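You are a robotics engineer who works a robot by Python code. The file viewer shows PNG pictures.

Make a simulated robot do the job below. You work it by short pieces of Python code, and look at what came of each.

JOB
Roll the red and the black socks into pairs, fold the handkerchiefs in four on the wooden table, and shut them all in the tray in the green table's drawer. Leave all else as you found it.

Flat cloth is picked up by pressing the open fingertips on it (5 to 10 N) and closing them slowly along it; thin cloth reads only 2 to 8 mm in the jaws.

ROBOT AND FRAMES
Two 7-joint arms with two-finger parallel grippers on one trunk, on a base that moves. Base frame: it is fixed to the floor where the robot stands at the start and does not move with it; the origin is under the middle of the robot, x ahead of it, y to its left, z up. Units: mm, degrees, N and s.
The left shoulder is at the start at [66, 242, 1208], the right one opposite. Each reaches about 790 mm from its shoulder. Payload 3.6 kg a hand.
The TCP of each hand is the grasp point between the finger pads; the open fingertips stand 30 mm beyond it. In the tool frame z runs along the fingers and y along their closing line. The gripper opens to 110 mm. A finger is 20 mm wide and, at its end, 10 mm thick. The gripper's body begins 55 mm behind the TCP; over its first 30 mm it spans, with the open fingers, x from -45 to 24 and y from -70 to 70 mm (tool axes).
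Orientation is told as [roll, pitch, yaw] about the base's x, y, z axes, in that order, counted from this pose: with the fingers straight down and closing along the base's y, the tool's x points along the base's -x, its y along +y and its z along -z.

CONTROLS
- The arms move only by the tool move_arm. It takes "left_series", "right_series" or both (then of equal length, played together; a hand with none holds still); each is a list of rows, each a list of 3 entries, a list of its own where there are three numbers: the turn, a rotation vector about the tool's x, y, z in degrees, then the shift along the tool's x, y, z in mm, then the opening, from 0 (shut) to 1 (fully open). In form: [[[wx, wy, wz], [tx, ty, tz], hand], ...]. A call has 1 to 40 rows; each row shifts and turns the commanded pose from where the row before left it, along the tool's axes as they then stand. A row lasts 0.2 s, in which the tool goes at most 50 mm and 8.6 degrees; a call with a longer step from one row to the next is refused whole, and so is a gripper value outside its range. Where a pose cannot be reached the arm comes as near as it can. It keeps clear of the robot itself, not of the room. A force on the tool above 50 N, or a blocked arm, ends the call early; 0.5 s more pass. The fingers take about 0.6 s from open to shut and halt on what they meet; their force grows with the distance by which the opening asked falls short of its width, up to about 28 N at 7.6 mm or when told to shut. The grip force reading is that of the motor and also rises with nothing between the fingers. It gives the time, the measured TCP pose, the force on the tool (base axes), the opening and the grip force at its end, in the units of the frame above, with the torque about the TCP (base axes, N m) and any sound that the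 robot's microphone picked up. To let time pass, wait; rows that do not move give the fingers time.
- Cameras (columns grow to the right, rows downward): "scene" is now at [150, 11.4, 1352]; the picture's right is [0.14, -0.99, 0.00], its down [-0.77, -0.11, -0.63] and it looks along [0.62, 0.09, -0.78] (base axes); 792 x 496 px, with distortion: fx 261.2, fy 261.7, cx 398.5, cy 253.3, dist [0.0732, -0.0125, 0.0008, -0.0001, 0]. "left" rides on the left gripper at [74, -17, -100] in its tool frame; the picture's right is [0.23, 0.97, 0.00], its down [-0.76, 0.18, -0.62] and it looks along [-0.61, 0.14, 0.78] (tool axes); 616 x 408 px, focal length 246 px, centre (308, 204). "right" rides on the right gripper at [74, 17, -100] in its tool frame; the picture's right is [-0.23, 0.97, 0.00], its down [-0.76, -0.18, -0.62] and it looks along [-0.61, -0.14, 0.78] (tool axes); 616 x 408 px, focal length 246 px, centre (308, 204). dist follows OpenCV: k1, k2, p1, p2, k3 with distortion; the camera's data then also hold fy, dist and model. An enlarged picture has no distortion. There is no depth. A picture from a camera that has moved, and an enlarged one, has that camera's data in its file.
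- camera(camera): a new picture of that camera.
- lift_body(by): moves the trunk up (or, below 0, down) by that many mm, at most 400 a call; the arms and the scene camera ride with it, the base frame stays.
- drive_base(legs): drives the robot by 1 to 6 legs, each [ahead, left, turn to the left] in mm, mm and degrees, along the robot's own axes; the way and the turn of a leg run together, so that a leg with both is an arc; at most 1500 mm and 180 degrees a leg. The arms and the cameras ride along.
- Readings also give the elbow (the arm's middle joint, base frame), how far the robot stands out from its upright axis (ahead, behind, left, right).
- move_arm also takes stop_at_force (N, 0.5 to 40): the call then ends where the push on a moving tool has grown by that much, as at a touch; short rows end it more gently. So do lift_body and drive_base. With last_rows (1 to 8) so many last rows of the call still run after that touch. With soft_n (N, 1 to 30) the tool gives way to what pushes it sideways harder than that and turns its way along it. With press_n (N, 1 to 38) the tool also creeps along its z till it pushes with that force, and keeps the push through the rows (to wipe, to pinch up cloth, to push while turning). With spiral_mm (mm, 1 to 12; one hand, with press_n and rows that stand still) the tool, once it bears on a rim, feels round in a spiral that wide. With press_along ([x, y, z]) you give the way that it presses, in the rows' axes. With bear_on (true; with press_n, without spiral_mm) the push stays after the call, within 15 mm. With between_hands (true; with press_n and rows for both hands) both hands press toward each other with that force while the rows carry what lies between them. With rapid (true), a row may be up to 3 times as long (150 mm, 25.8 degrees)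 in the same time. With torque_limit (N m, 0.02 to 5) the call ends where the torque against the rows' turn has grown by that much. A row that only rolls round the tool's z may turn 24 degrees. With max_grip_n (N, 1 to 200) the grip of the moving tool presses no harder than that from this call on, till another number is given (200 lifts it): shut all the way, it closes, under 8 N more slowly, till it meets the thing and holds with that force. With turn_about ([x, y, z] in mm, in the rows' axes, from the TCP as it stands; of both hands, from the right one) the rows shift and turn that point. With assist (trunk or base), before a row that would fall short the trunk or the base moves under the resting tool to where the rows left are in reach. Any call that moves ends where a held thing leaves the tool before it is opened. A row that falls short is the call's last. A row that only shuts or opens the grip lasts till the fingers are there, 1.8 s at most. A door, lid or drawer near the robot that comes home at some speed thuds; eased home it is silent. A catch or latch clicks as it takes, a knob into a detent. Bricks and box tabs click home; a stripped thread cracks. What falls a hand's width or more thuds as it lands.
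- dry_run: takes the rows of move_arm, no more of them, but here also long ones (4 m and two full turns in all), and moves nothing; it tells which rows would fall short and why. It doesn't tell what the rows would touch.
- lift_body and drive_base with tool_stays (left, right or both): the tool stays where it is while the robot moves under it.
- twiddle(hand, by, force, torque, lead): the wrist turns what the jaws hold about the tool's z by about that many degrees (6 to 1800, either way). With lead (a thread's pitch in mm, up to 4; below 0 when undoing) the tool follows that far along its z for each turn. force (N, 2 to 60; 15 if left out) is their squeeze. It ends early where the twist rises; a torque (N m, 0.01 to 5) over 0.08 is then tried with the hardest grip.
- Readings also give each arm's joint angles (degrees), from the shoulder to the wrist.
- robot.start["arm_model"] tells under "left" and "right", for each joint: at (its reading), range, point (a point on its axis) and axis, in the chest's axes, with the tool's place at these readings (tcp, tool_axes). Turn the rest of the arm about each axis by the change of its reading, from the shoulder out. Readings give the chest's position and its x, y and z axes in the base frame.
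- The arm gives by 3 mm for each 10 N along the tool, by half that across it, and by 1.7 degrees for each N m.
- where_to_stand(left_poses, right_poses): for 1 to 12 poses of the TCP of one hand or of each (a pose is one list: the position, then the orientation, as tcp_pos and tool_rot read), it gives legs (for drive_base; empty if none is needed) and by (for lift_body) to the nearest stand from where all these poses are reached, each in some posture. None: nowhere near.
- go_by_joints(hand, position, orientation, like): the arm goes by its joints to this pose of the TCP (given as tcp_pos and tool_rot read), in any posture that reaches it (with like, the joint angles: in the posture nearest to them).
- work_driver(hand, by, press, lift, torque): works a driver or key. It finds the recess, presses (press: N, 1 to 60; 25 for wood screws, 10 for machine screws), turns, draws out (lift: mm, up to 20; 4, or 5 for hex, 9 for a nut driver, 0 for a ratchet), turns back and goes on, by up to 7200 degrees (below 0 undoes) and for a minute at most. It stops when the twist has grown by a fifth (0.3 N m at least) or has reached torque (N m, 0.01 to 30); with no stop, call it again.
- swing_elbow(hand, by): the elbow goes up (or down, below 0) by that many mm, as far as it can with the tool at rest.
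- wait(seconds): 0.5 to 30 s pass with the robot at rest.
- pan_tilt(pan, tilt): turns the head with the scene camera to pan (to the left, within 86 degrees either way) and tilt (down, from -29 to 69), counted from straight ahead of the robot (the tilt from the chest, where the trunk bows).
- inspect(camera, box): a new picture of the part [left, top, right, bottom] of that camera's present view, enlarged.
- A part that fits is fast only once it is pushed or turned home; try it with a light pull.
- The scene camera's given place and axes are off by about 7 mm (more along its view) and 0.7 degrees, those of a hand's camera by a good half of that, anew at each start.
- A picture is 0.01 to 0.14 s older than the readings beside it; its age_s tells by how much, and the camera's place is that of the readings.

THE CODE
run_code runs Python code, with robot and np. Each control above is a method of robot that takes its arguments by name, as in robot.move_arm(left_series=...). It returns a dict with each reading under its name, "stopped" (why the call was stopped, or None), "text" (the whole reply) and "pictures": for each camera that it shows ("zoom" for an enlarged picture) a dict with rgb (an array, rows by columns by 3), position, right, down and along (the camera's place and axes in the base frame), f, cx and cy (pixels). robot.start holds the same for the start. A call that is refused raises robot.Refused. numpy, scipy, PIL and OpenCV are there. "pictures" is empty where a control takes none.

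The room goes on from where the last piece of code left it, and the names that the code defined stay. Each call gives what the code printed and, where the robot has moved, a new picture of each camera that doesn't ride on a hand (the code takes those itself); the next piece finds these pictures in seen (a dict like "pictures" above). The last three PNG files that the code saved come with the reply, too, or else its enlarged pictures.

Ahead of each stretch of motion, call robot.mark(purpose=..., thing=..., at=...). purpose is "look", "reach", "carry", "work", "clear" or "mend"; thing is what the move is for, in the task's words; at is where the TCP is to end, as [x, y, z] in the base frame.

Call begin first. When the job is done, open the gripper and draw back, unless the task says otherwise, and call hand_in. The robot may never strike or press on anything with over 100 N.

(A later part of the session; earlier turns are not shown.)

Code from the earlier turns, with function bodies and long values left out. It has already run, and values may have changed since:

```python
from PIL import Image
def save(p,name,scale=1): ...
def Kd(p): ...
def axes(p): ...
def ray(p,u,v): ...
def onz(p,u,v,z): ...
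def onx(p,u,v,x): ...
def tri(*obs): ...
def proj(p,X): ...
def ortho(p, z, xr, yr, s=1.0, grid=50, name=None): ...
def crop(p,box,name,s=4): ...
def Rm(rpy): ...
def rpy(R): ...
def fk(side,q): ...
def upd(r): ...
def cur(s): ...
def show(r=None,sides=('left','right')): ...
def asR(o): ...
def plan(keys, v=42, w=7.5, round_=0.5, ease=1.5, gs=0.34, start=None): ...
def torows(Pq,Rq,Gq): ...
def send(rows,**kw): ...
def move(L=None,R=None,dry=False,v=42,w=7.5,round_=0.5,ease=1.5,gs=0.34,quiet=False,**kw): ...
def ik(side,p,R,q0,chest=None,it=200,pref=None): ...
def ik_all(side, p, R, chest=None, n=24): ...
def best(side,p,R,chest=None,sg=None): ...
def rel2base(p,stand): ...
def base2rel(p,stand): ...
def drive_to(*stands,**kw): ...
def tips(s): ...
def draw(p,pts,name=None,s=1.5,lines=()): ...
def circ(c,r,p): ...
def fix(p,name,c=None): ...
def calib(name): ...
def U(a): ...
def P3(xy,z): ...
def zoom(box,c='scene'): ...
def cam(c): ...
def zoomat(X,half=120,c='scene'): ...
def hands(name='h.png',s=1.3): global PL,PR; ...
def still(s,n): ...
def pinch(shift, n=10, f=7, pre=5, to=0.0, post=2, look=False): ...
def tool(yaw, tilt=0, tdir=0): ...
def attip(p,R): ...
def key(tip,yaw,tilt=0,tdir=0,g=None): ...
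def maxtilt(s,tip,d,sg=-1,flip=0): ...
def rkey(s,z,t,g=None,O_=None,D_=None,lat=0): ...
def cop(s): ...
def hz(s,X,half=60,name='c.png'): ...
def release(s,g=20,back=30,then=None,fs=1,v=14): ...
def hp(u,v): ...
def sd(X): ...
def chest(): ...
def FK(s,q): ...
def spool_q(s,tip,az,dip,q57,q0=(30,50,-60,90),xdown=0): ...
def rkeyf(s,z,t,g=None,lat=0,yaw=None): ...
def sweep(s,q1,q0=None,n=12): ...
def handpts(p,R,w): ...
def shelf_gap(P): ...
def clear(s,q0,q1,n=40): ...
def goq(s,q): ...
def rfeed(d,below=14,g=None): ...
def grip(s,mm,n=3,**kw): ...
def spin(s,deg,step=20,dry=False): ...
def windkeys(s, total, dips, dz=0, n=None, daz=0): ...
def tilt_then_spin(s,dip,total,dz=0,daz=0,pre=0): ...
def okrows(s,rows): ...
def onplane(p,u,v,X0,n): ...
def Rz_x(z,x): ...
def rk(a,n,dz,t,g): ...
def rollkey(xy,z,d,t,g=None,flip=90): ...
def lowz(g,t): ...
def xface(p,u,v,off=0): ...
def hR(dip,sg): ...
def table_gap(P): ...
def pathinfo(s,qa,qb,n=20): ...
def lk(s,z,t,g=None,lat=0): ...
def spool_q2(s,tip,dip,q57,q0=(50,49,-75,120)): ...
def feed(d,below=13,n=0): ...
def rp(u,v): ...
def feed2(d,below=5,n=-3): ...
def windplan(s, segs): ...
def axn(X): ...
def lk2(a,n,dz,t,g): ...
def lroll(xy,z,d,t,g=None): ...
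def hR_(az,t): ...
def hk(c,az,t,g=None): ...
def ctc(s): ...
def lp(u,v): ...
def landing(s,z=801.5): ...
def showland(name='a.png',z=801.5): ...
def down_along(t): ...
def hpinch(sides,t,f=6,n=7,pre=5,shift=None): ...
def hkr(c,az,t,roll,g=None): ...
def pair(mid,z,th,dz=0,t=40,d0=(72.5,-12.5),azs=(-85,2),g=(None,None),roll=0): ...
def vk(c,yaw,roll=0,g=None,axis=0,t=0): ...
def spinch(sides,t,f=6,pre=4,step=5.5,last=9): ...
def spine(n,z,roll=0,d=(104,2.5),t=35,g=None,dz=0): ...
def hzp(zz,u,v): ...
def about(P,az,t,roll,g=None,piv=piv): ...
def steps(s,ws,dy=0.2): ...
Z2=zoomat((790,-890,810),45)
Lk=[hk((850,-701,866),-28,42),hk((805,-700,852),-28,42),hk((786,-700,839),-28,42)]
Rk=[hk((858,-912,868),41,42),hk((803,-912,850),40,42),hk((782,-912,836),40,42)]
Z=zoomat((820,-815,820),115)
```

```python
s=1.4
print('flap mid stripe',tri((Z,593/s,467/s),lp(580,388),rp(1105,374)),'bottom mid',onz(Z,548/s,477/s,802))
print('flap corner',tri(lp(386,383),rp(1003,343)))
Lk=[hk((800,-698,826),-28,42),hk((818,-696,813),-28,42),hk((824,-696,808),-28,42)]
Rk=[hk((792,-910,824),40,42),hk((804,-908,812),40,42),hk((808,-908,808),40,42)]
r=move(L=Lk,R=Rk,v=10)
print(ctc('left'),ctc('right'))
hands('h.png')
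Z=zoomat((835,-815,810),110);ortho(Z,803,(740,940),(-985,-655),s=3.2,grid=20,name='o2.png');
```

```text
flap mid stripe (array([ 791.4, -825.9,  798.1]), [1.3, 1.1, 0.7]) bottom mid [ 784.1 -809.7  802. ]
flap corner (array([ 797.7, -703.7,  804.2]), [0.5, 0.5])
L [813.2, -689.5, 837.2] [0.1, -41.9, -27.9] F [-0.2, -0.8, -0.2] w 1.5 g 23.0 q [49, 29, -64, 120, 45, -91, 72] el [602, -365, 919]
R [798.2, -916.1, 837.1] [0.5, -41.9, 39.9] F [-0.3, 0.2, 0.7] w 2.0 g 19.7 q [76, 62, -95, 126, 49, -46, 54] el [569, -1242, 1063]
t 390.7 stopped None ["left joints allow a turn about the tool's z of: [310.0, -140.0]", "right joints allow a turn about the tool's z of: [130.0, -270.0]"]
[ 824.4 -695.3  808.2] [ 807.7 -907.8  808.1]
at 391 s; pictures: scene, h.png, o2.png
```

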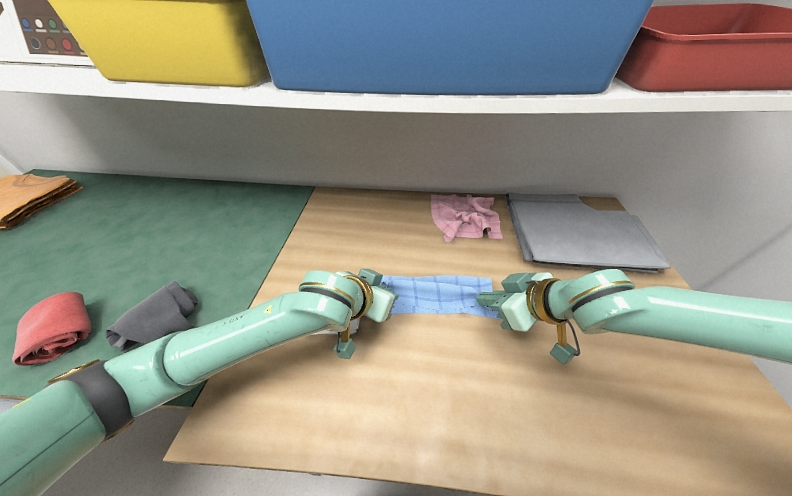

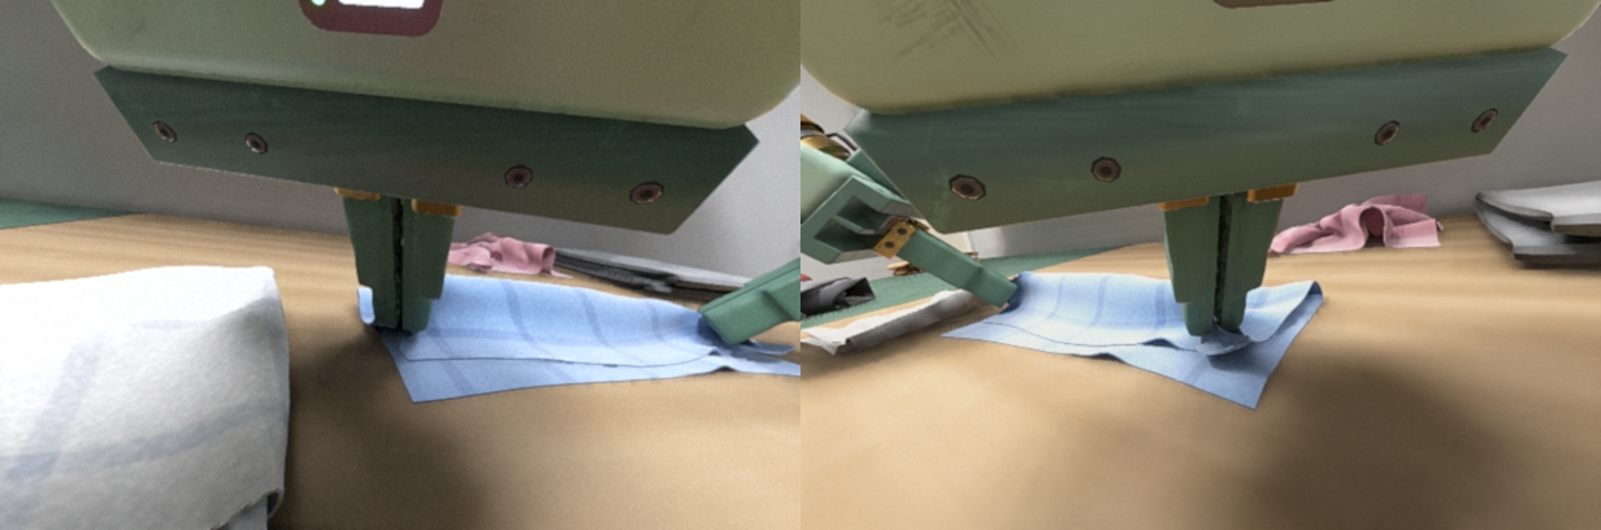

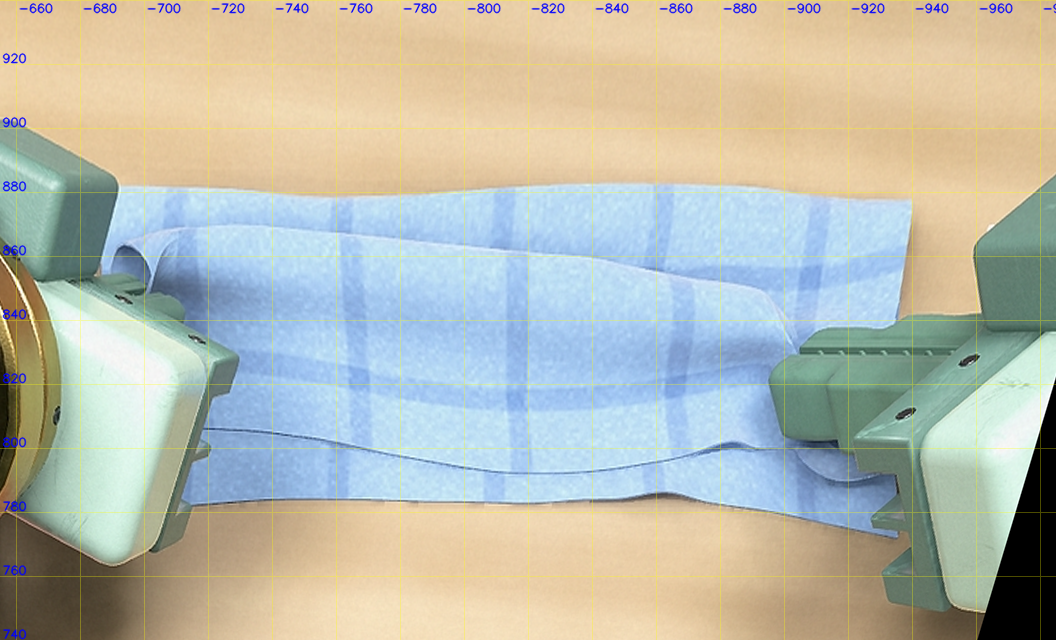

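```python
robot.mark(purpose='mend',thing='blue handkerchief',at=hk((805,-712,828),-25,40)[0].tolist())
r=move(L=[hk((824,-696,808),-28,42,24),hk((812,-692,828),-27,41,26),hk((803,-712,830),-25,40,26)],v=14,gs=0.12,round_=0.3)
Zl=zoomat((820,-720,805),50,'left');ortho(Zl,803,(770,880),(-780,-665),s=6.5,grid=10,name='o.png')
Image.fromarray(Zl['rgb'][::-1,::-1]).resize((1078,714)).save('l.png')
Z=zoomat((835,-815,810),110);ortho(Z,803,(740,940),(-985,-655),s=3.2,grid=20,name='o2.png');
```

```text
L [792.4, -707.6, 859.2] [-0.1, -40.3, -25.2] F [0.2, -0.6, -0.2] w 24.0 g 0.0 q [50, 25, -64, 124, 50, -105, 82] el [611, -389, 914]
t 392.6 stopped None ["left joints allow a turn about the tool's z of: [320.0, -130.0]"]
at 393 s; pictures: scene, o.png, l.png, o2.png
```

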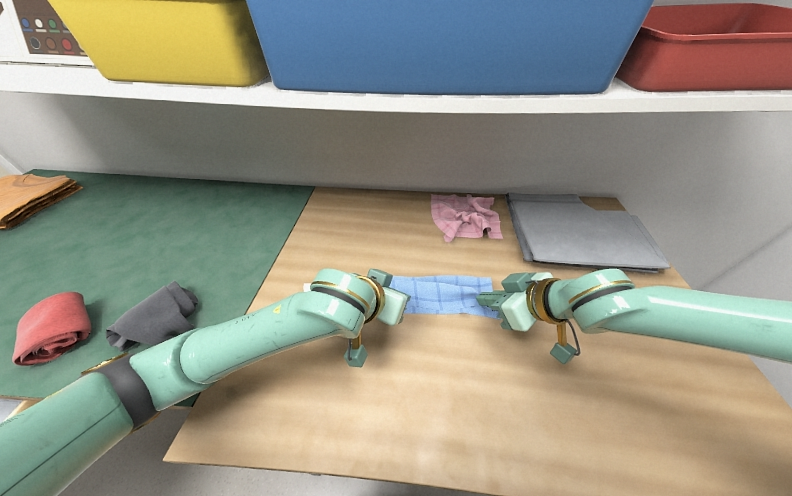

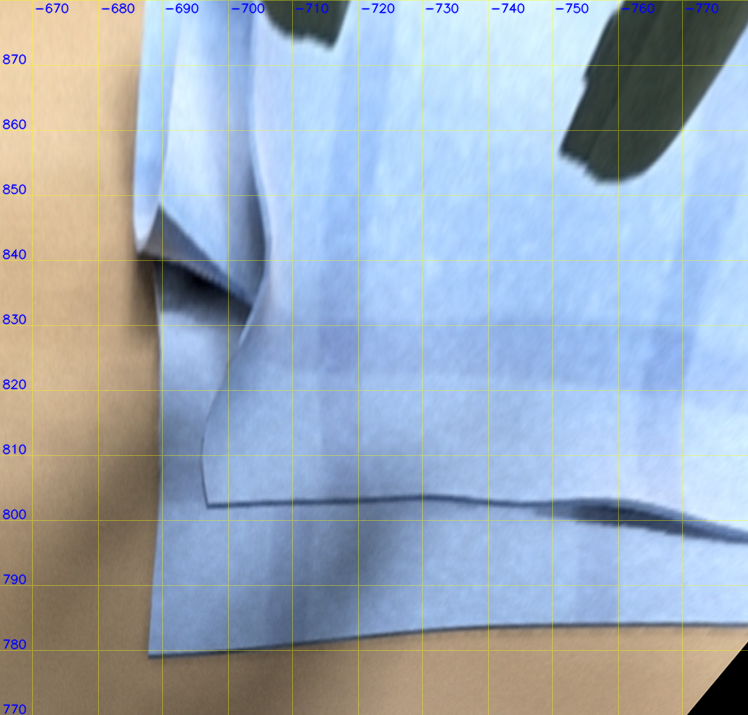

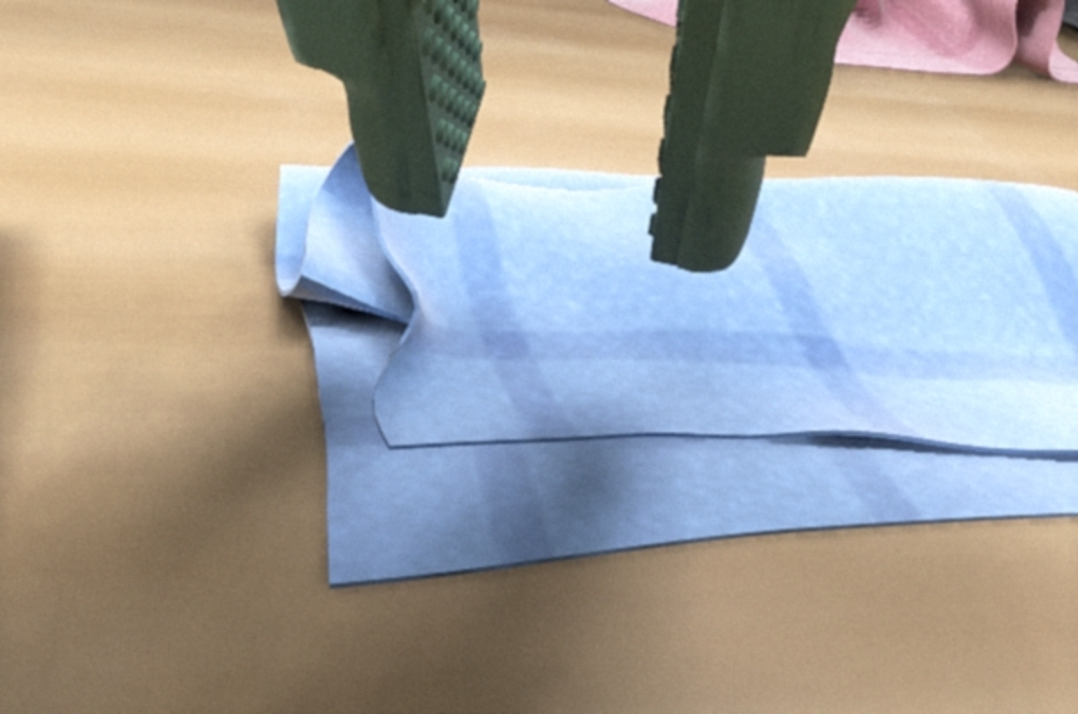

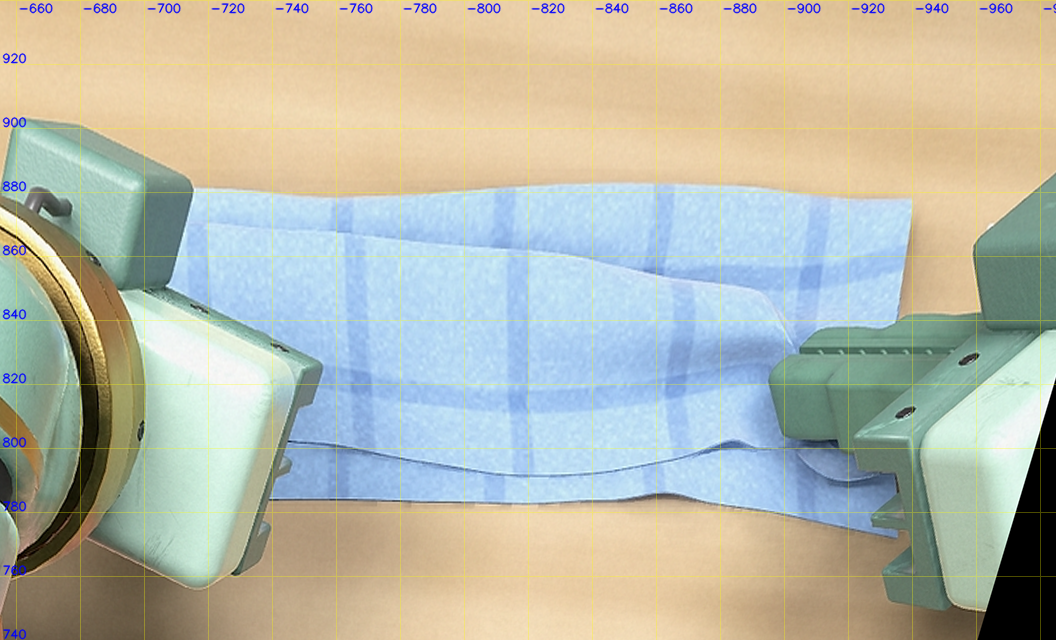

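```python
robot.mark(purpose='mend',thing='blue handkerchief',at=hk((812,-721,803),-12,40)[0].tolist())
r=move(L=[hk((810,-721,815),-12,40,26),hk((812,-721,804),-12,40,26)],v=12)
r=send({'left':still('left',3)+steps('left',[22,18,14,10,6,0,0,0])},press_n=8,press_along=down_along(40));show(r,('left',))
Zl=hz('left',ctc('left'),35,'l.png');print(ctc('left'),ctc('right'))
```

```text
L [800.3, -717.8, 833.4] [-0.2, -40.0, -11.8] F [0.1, -0.5, -0.3] w 24.0 g 0.1 q [46, 17, -65, 117, 43, -112, 95] el [602, -427, 892]
t 393.8 stopped None ["left joints allow a turn about the tool's z of: [330.0, -110.0]"]
L [800.7, -717.6, 830.7] [0.1, -40.3, -12.1] F [-0.2, 1.2, 9.3] w 1.5 g 23.6 q [46, 18, -65, 116, 42, -112, 94] el [601, -427, 891]
t 397.5 stopped None ["left joints allow a turn about the tool's z of: [330.0, -110.0]"]
[ 812.2 -720.   801.4] [ 807.3 -907.7  808.2]
at 397 s; pictures: scene, l.png
```

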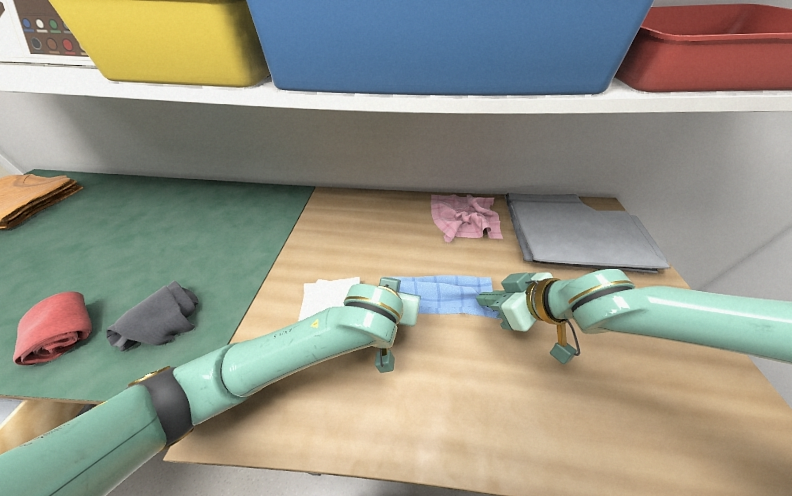

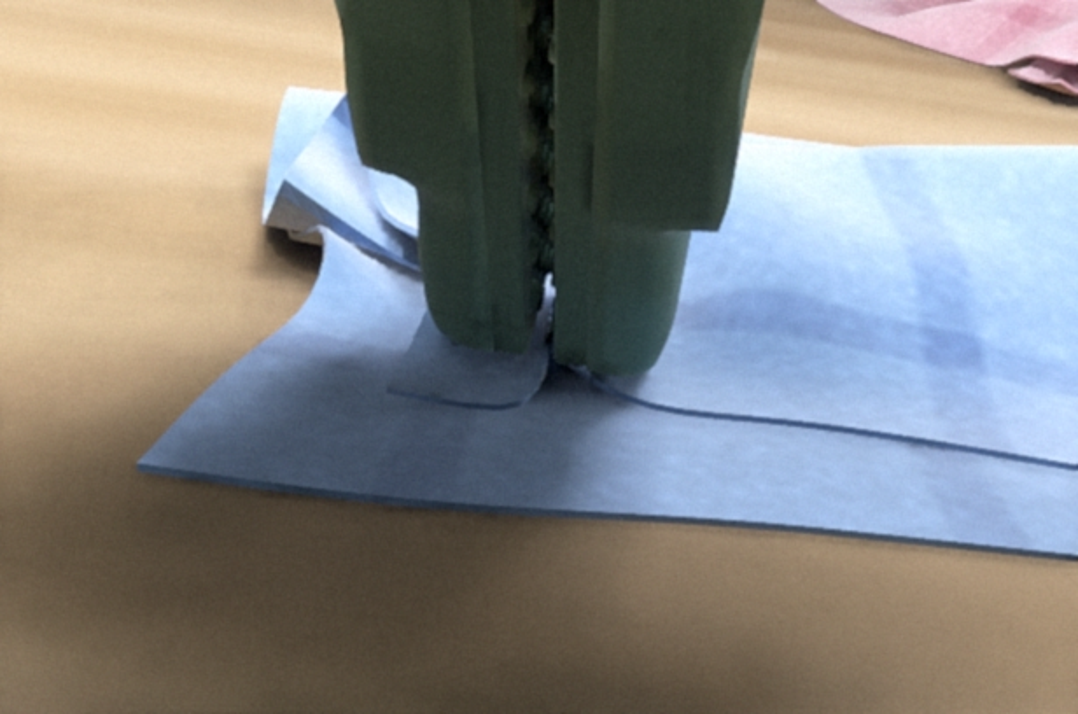

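```python
robot.mark(purpose='mend',thing='blue handkerchief',at=hk((895,-717,938),-16,40)[0].tolist())
Lk=[hk((822,-719,835),-13,40),hk((865,-718,905),-15,40),hk((900,-717,935),-16,40)]
Rk=[hk((818,-905,835),40,42),hk((862,-903,895),40,41),hk((900,-902,920),40,40)]
r=move(L=Lk,R=Rk,dry=True,v=24)
if 'every row' in r['text']:
    r=move(L=Lk,R=Rk,v=24)
    hands('h.png')
    Z=zoomat((860,-812,850),125);save(Z,'z.png',1.4)
```

```text
9 rows: every row is in reach
L [890.1, -713.8, 959.9] [-0.3, -39.6, -15.6] F [-0.2, -0.5, -0.2] w 1.5 g 24.0 q [62, 12, -50, 108, 65, -121, 85] el [670, -456, 956]
R [890.9, -909.0, 949.3] [-0.2, -40.2, 39.8] F [0.1, 0.2, 0.1] w 1.8 g 19.5 q [97, 54, -93, 112, 84, -56, 40] el [620, -1215, 1121]
t 399.7 stopped None ["left joints allow a turn about the tool's z of: [270.0, -120.0]", "right joints allow a turn about the tool's z of: [130.0, -210.0]"]
at 400 s; pictures: scene, h.png, z.png
```

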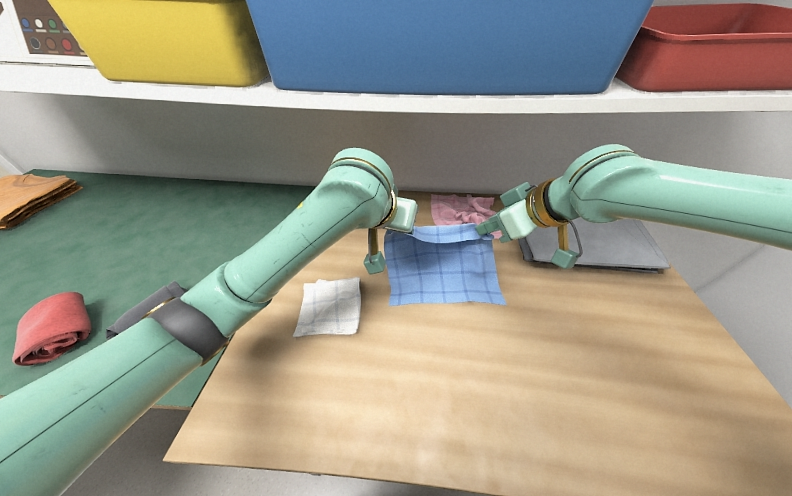

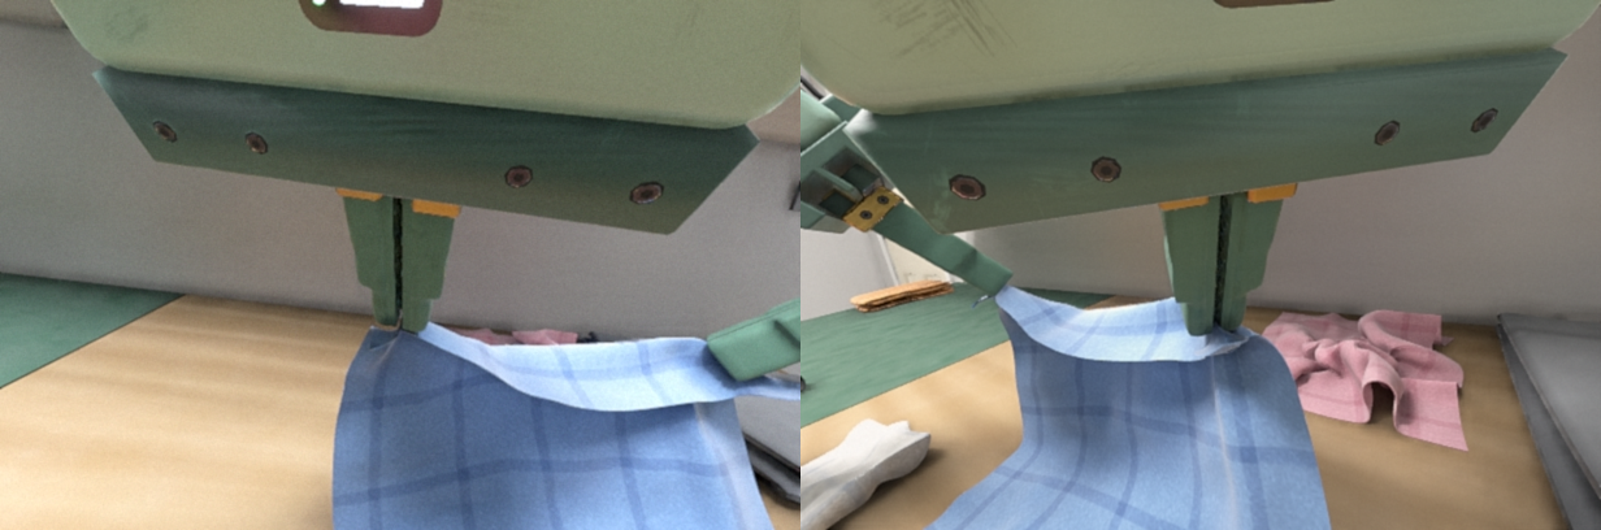

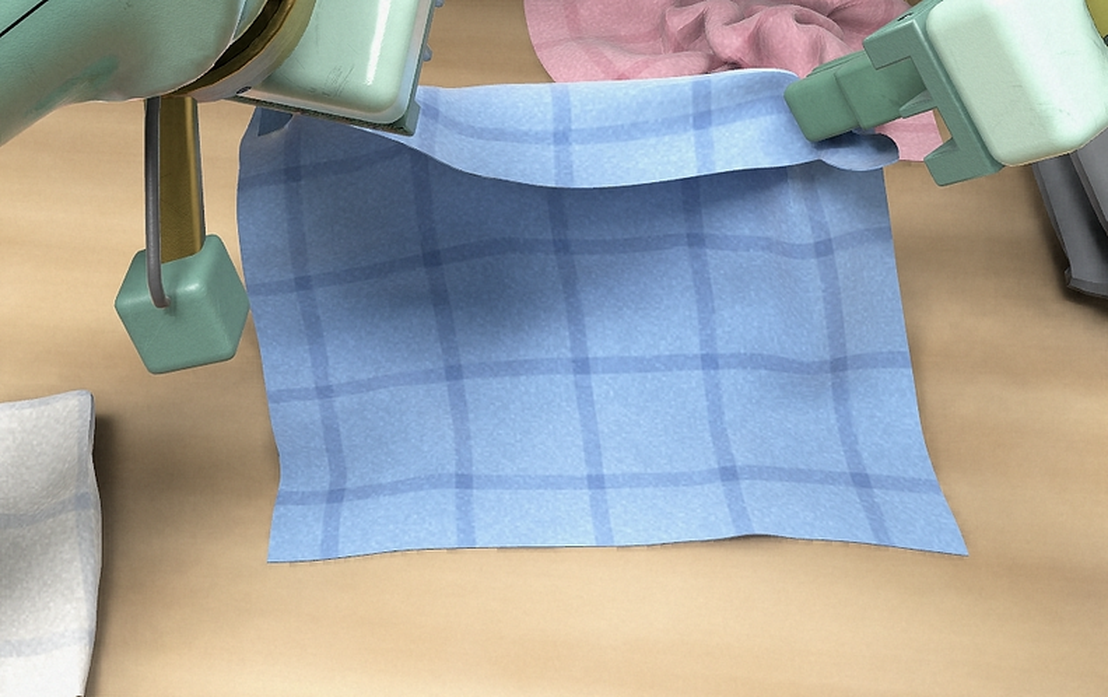

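```python
s=1.4
A=onz(Z,268/s,561/s,802);B=onz(Z,968/s,555/s,802);M=onz(Z,602/s,545/s,802);print(A,B,M)
e=(B-A)[:2];e/=np.linalg.norm(e);n=np.array([-e[1],e[0]]);th=np.degrees(np.arctan2(n[1],n[0]));print(e,n,th,(M-A)[:2]@n)
cl=A[:2]+e*25+n*22;cr=B[:2]-e*33+n*27;print(cl,cr,np.linalg.norm(cl-cr))
def at(c,dn,z): return (c[0]+n[0]*dn,c[1]+n[1]*dn,z)
Lk=[hk(at(cl,85,890),-14+th,40),hk(at(cl,45,852),-12+th,40),hk(at(cl,-3,826),-12+th,40),hk(at(cl,0,808),-12+th,40)]
Rk=[hk(at(cr,80,882),40+th,40),hk(at(cr,42,850),40+th,40),hk(at(cr,-3,828),40+th,40),hk(at(cr,0,808),40+th,40)]
r=move(L=Lk,R=Rk,dry=True,v=18)
if 'every row' in r['text']:
    robot.mark(purpose='work',thing='blue handkerchief',at=Lk[-1][0].tolist())
    r=move(L=Lk,R=Rk,v=18)
    hands('h.png')
    Z=zoomat((870,-835,810),110);ortho(Z,803,(770,970),(-1000,-670),s=3.2,grid=20,name='o2.png')
```

```text
[ 802.8 -708.3  802. ] [ 805.8 -955.9  802. ] [ 809.6 -827.   802. ]
[ 0. -1.] [1. 0.] 0.6787584017585492 5.375635042266385
[ 825.1 -733. ] [ 832.4 -922.5] 189.63357576644677
12 rows: every row is in reach
L [813.1, -730.8, 837.2] [0.1, -40.0, -11.8] F [0.4, -0.9, 0.1] w 1.5 g 24.1 q [47, 14, -64, 113, 43, -113, 93] el [608, -445, 893]
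R [822.7, -930.5, 837.0] [0.1, -40.1, 40.8] F [0.1, 0.2, 0.1] w 1.8 g 20.1 q [79, 62, -95, 120, 58, -45, 45] el [575, -1239, 1069]
t 402.7 stopped None ["left joints allow a turn about the tool's z of: [330.0, -100.0]", "right joints allow a turn about the tool's z of: [140.0, -260.0]"]
at 403 s; pictures: scene, h.png, o2.png
```

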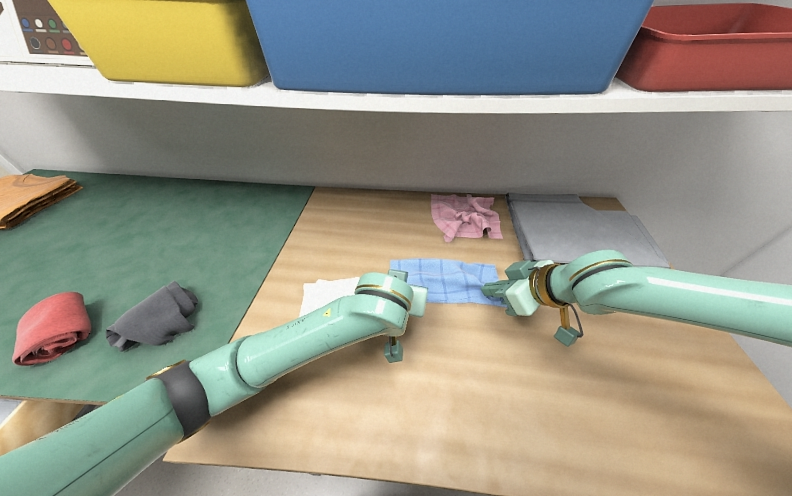

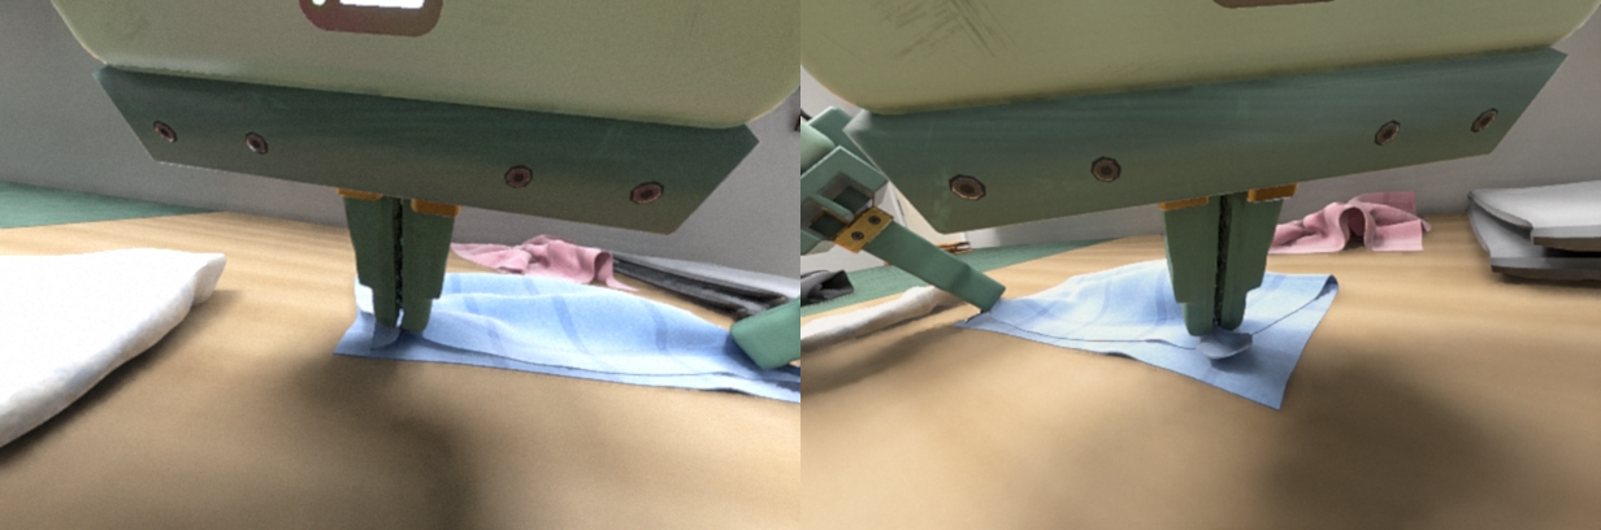

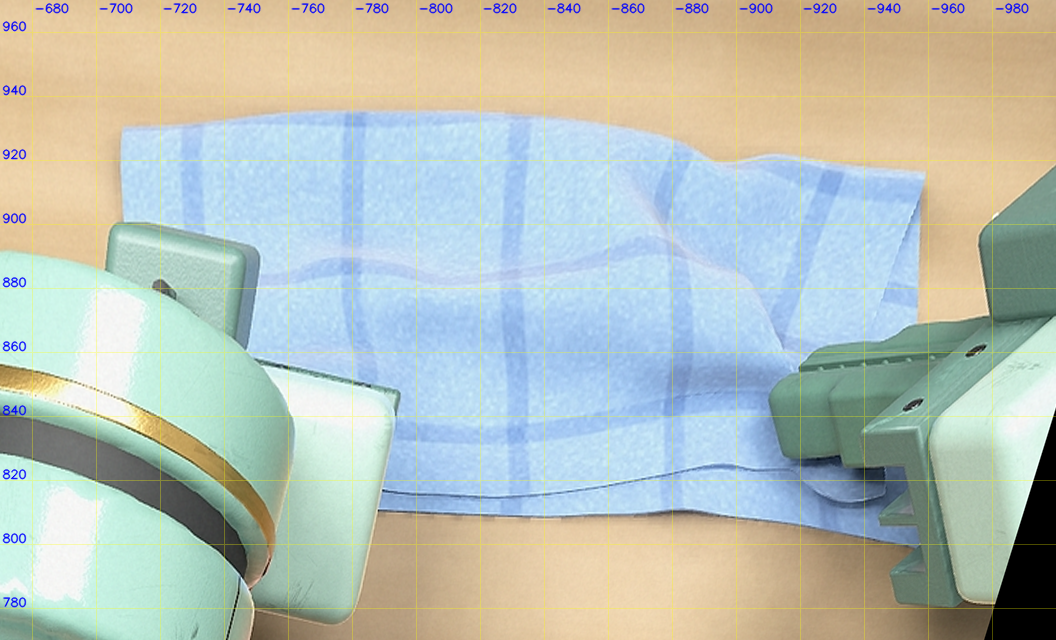

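```python
robot.mark(purpose='clear',thing='blue handkerchief',at=hk((830,-733,838),-12,40)[0].tolist())
r=move(L=[hk((830,-733,807),-12,40)],R=[hk((835,-923,807),41,40)],v=8,quiet=True)
r=send({s:[[[0,0,0],[0,0,0],26/110]] for s in('left','right')})
Lk=[hk((826,-733,838),-11,40,26),hk((812,-785,840),-5,37,26),hkr((810,-831,820),0,35,0,26)]
Rk=[hk((835,-923,840),39,38,26),vk((900,-870,860),14,0,26,t=12),vk((920,-831,838),0,0,26)]
r=move(L=Lk,R=Rk,dry=True,v=30)
if 'every row' in r['text']:
    robot.mark(purpose='reach',thing='blue handkerchief',at=Lk[-1][0].tolist())
    r=move(L=Lk,R=Rk,v=30,round_=0.4)
    hands('h.png')
    Zl=zoomat((820,-831,803),45,'left');ortho(Zl,802,(785,865),(-890,-775),s=7,grid=10,name='o.png')
    Zr=zoomat((920,-831,805),60,'right');ortho(Zr,808,(870,960),(-900,-765),s=6,grid=10,name='o2.png')
```

```text
10 rows: every row is in reach
L [801.4, -830.9, 850.3] [0.0, -34.9, -0.2] F [0.0, -0.5, -0.1] w 26.5 g 0.0 q [48, -10, -63, 94, 44, -130, 110] el [608, -575, 900]
R [919.9, -831.1, 867.9] [-0.4, 0.2, 0.3] F [0.2, 0.3, -0.2] w 25.8 g 0.0 q [98, 16, -100, 68, 120, -94, 80] el [723, -1035, 1115]
t 406.5 stopped None ["left joints allow a turn about the tool's z of: [310.0, -40.0]", "right joints allow a turn about the tool's z of: [110.0, -260.0]"]
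at 406 s; pictures: scene, h.png, o.png, o2.png
```

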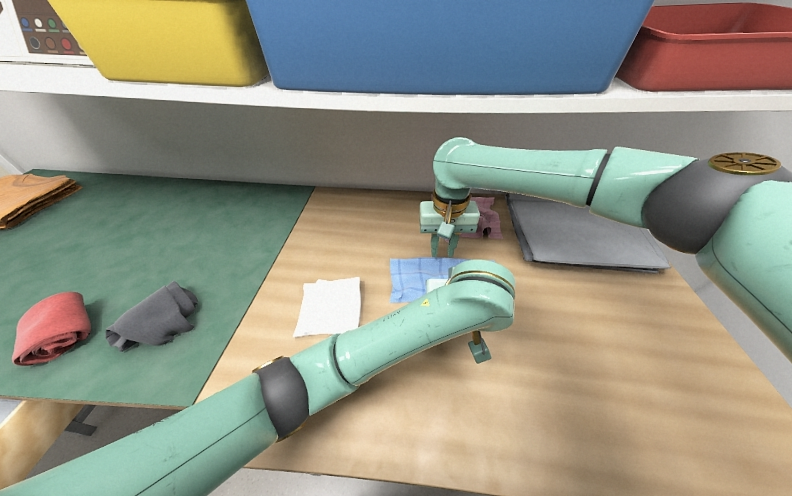

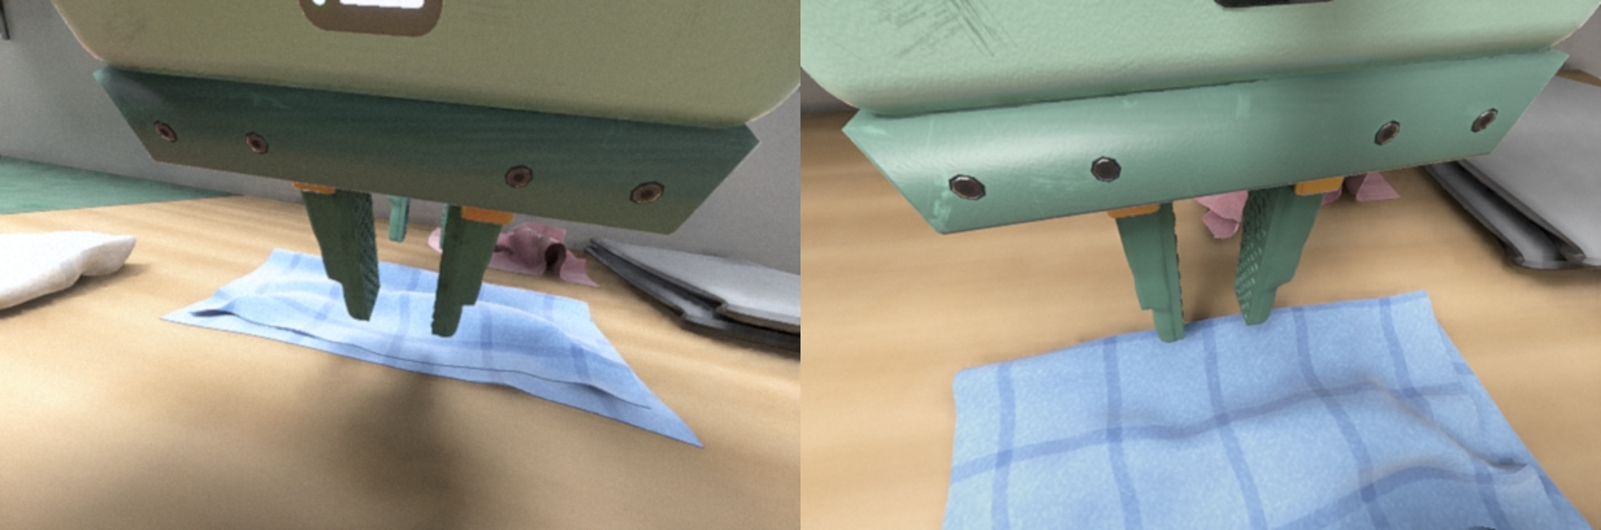

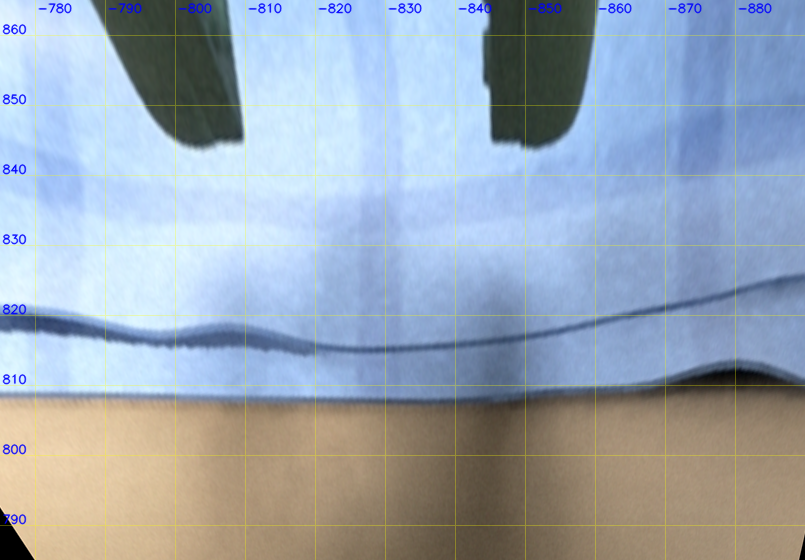

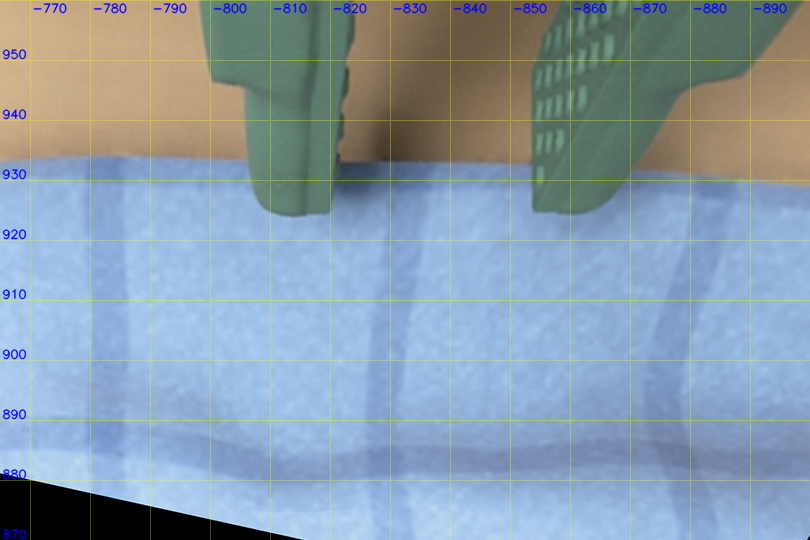

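```python
r=move(R=[vk((921,-833,818),0,0,26),vk((921,-833,805),0,0,26)],L=[hkr((811.5,-832,812),0,35,0,26),hkr((811.5,-832,803.5),0,35,0,26)],v=12)
Zl=hz('left',(812,-832,803),30,'l0.png')
r=send({s:still(s,3)+steps(s,[22,18,14,10,6,0,0,0]) for s in('left','right')},press_n=8,press_along=down_along(20));show(r)
print(ctc('left'),cur('right')[0])
Zl=hz('left',(812,-832,803),30,'l.png');Zr=hz('right',(920,-833,803),45,'r.png')
```

```text
L [801.8, -831.9, 833.6] [-0.1, -34.9, 0.3] F [0.1, -0.4, -0.3] w 26.5 g 0.1 q [47, -9, -65, 92, 42, -126, 109] el [607, -571, 898]
R [921.5, -833.0, 834.8] [0.1, 0.1, -0.2] F [0.3, 0.3, 0.1] w 25.8 g 0.1 q [94, 15, -100, 65, 116, -91, 78] el [722, -1031, 1094]
t 407.7 stopped None ["left joints allow a turn about the tool's z of: [310.0, -40.0]", "right joints allow a turn about the tool's z of: [110.0, -250.0]"]
L [803.3, -832.2, 830.1] [-0.3, -35.2, 0.4] F [-0.2, 0.3, 9.0] w 0.0 g 15.2 q [47, -9, -65, 91, 40, -124, 108] el [607, -570, 898]
R [919.1, -832.0, 833.1] [0.2, -0.3, -0.1] F [1.1, 1.4, 8.1] w 1.8 g 28.5 q [94, 15, -100, 66, 115, -90, 78] el [721, -1033, 1093]
t 415.9 stopped None ["left joints allow a turn about the tool's z of: [310.0, -40.0]", "right joints allow a turn about the tool's z of: [110.0, -250.0]"]
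[ 812.4 -832.3  799.8] [ 919.1 -832.   833.1]
at 416 s; pictures: scene, l0.png, l.png, r.png
```

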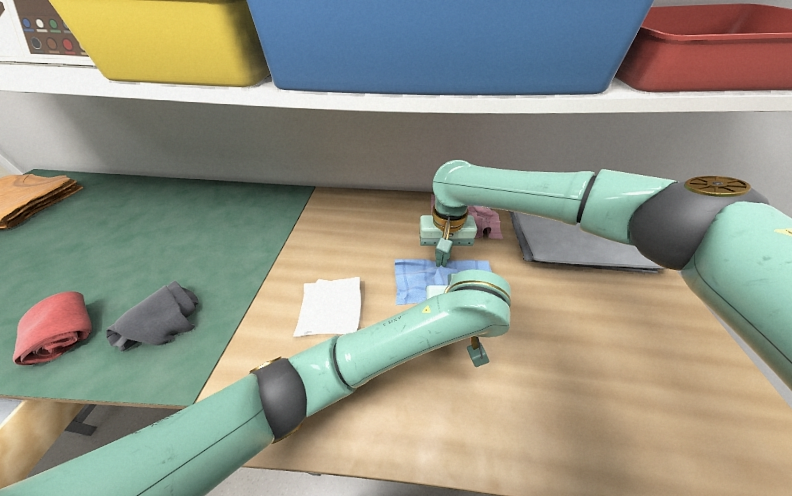

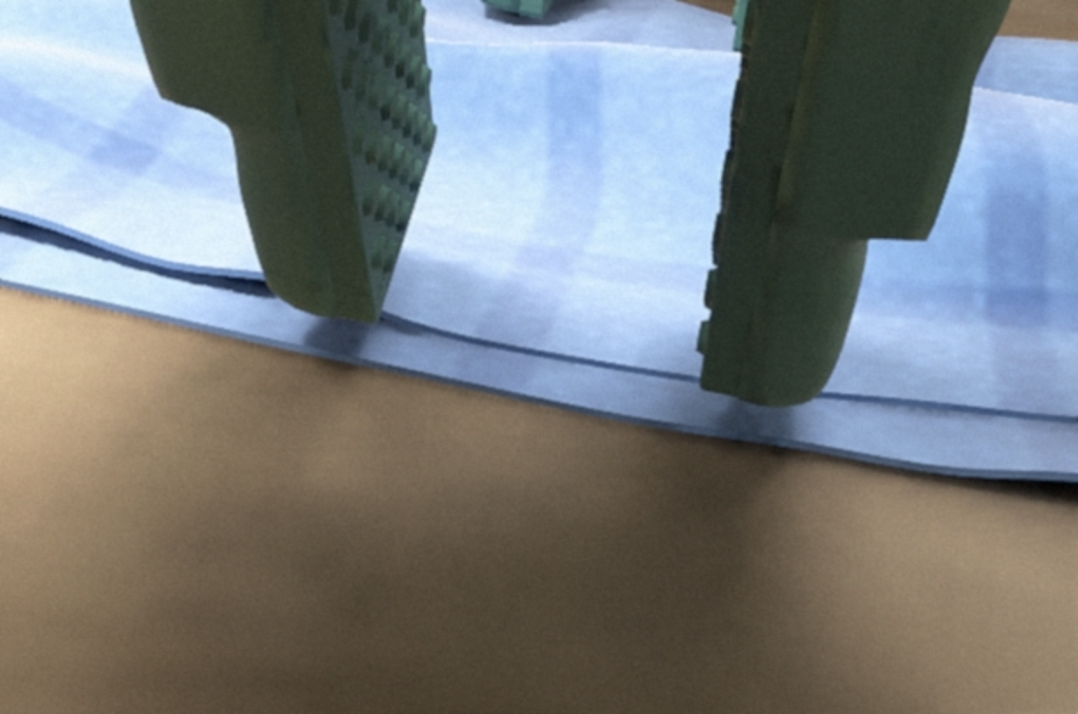

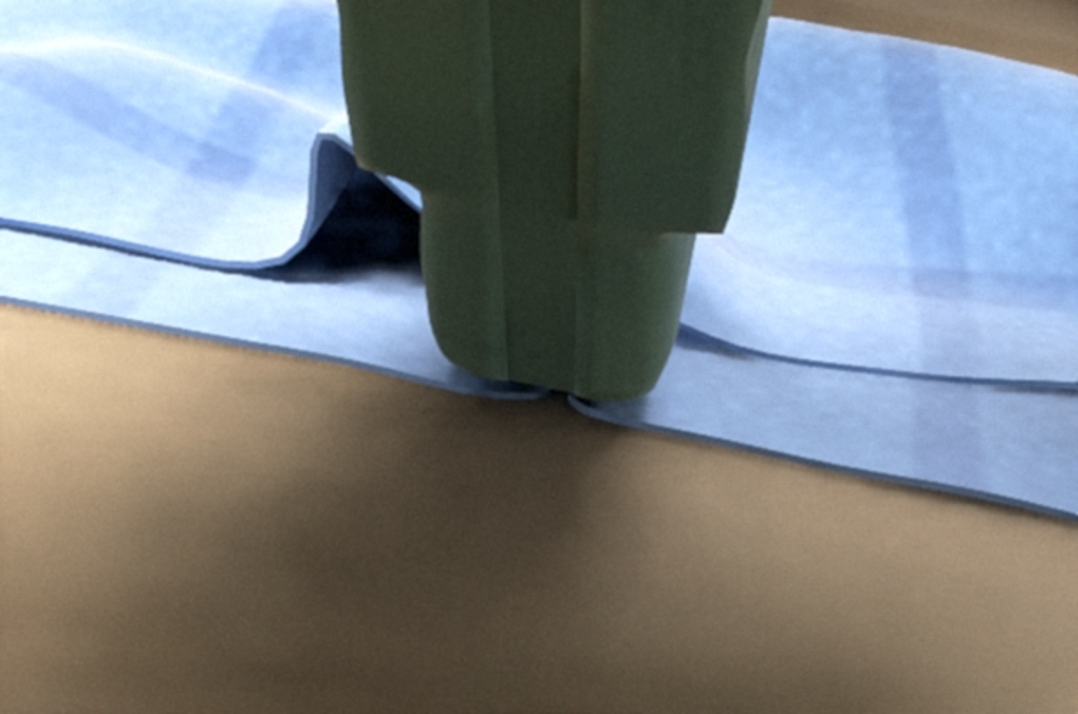

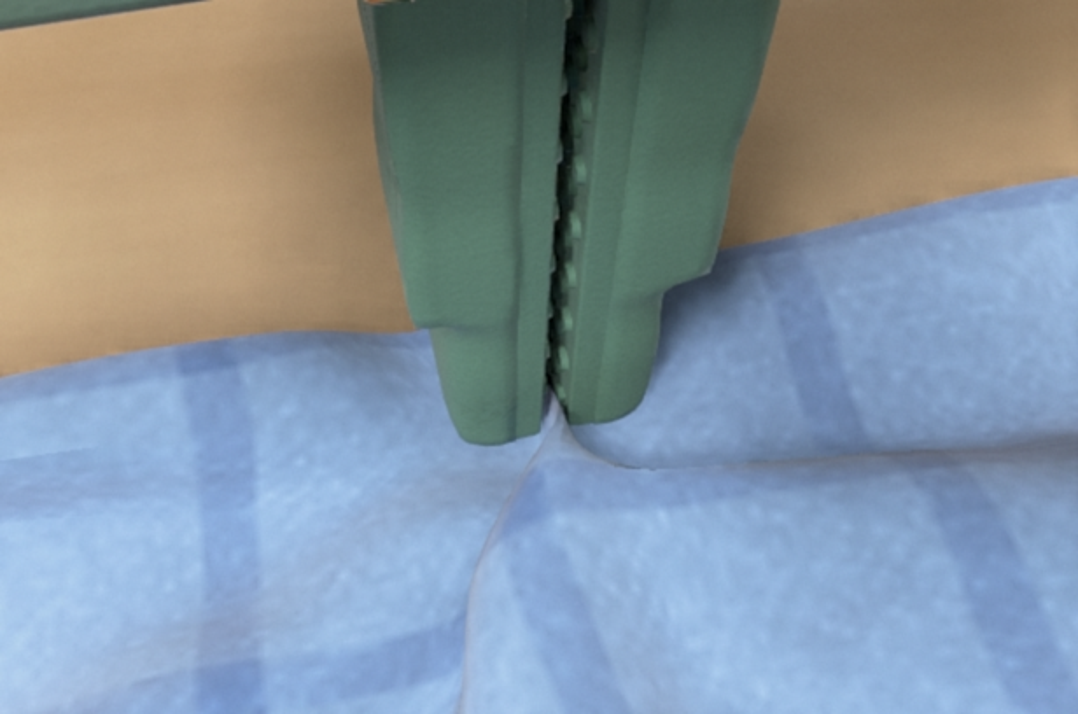

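```python
def spineM(n,z,roll=0,d=(107,0),t=35,g=None,dz=0,ax=0):
    return hkr((n[0],n[1],z),ax,t,roll,g),vk((n[0]+d[0],n[1]+d[1],z+2.5+dz),ax,roll,g,axis=ax)
k=spineM((806,-833),820)
robot.mark(purpose='work',thing='blue handkerchief',at=k[0][0].tolist())
r=move(L=[k[0]],R=[k[1]],v=12)
Zl=hz('left',ctc('left'),45,'l.png')
```

```text
L [797.5, -832.8, 847.2] [0.2, -34.8, -0.3] F [0.1, -0.6, 0.0] w 0.0 g 15.0 q [46, -11, -62, 94, 42, -130, 108] el [601, -579, 896]
R [913.0, -833.7, 848.2] [0.1, 0.0, -0.2] F [0.3, -0.1, 0.0] w 1.8 g 27.7 q [96, 17, -100, 70, 117, -92, 81] el [721, -1042, 1103]
t 417.3 stopped None ["left joints allow a turn about the tool's z of: [310.0, -30.0]", "right joints allow a turn about the tool's z of: [110.0, -260.0]"]
at 417 s; pictures: scene, l.png
```

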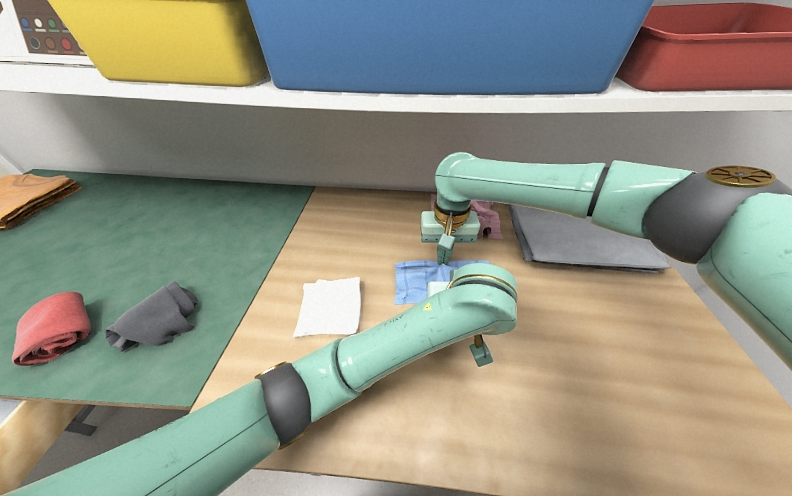

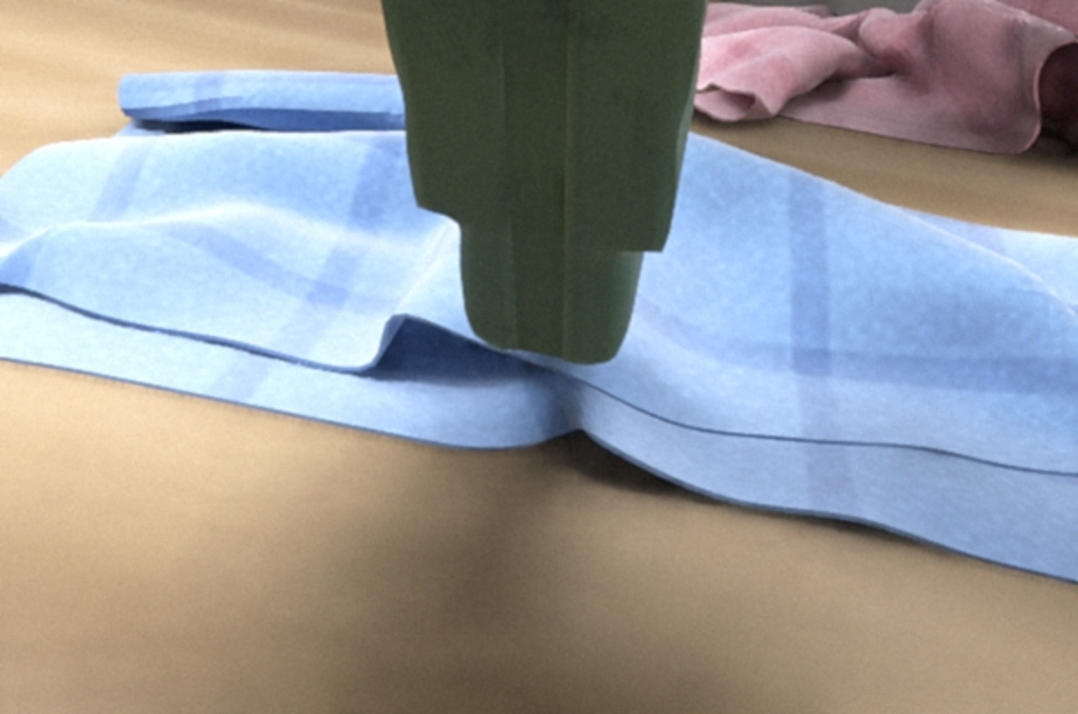

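```python
ortho(Zl,802,(785,865),(-890,-775),s=7,grid=10,name='o.png')
Zr=hz('right',(850,-832,810),60,'r.png');print(ctc('left'))
```

```text
[ 806.4 -832.7  816.9]
at 417 s; pictures: o.png, r.png
```

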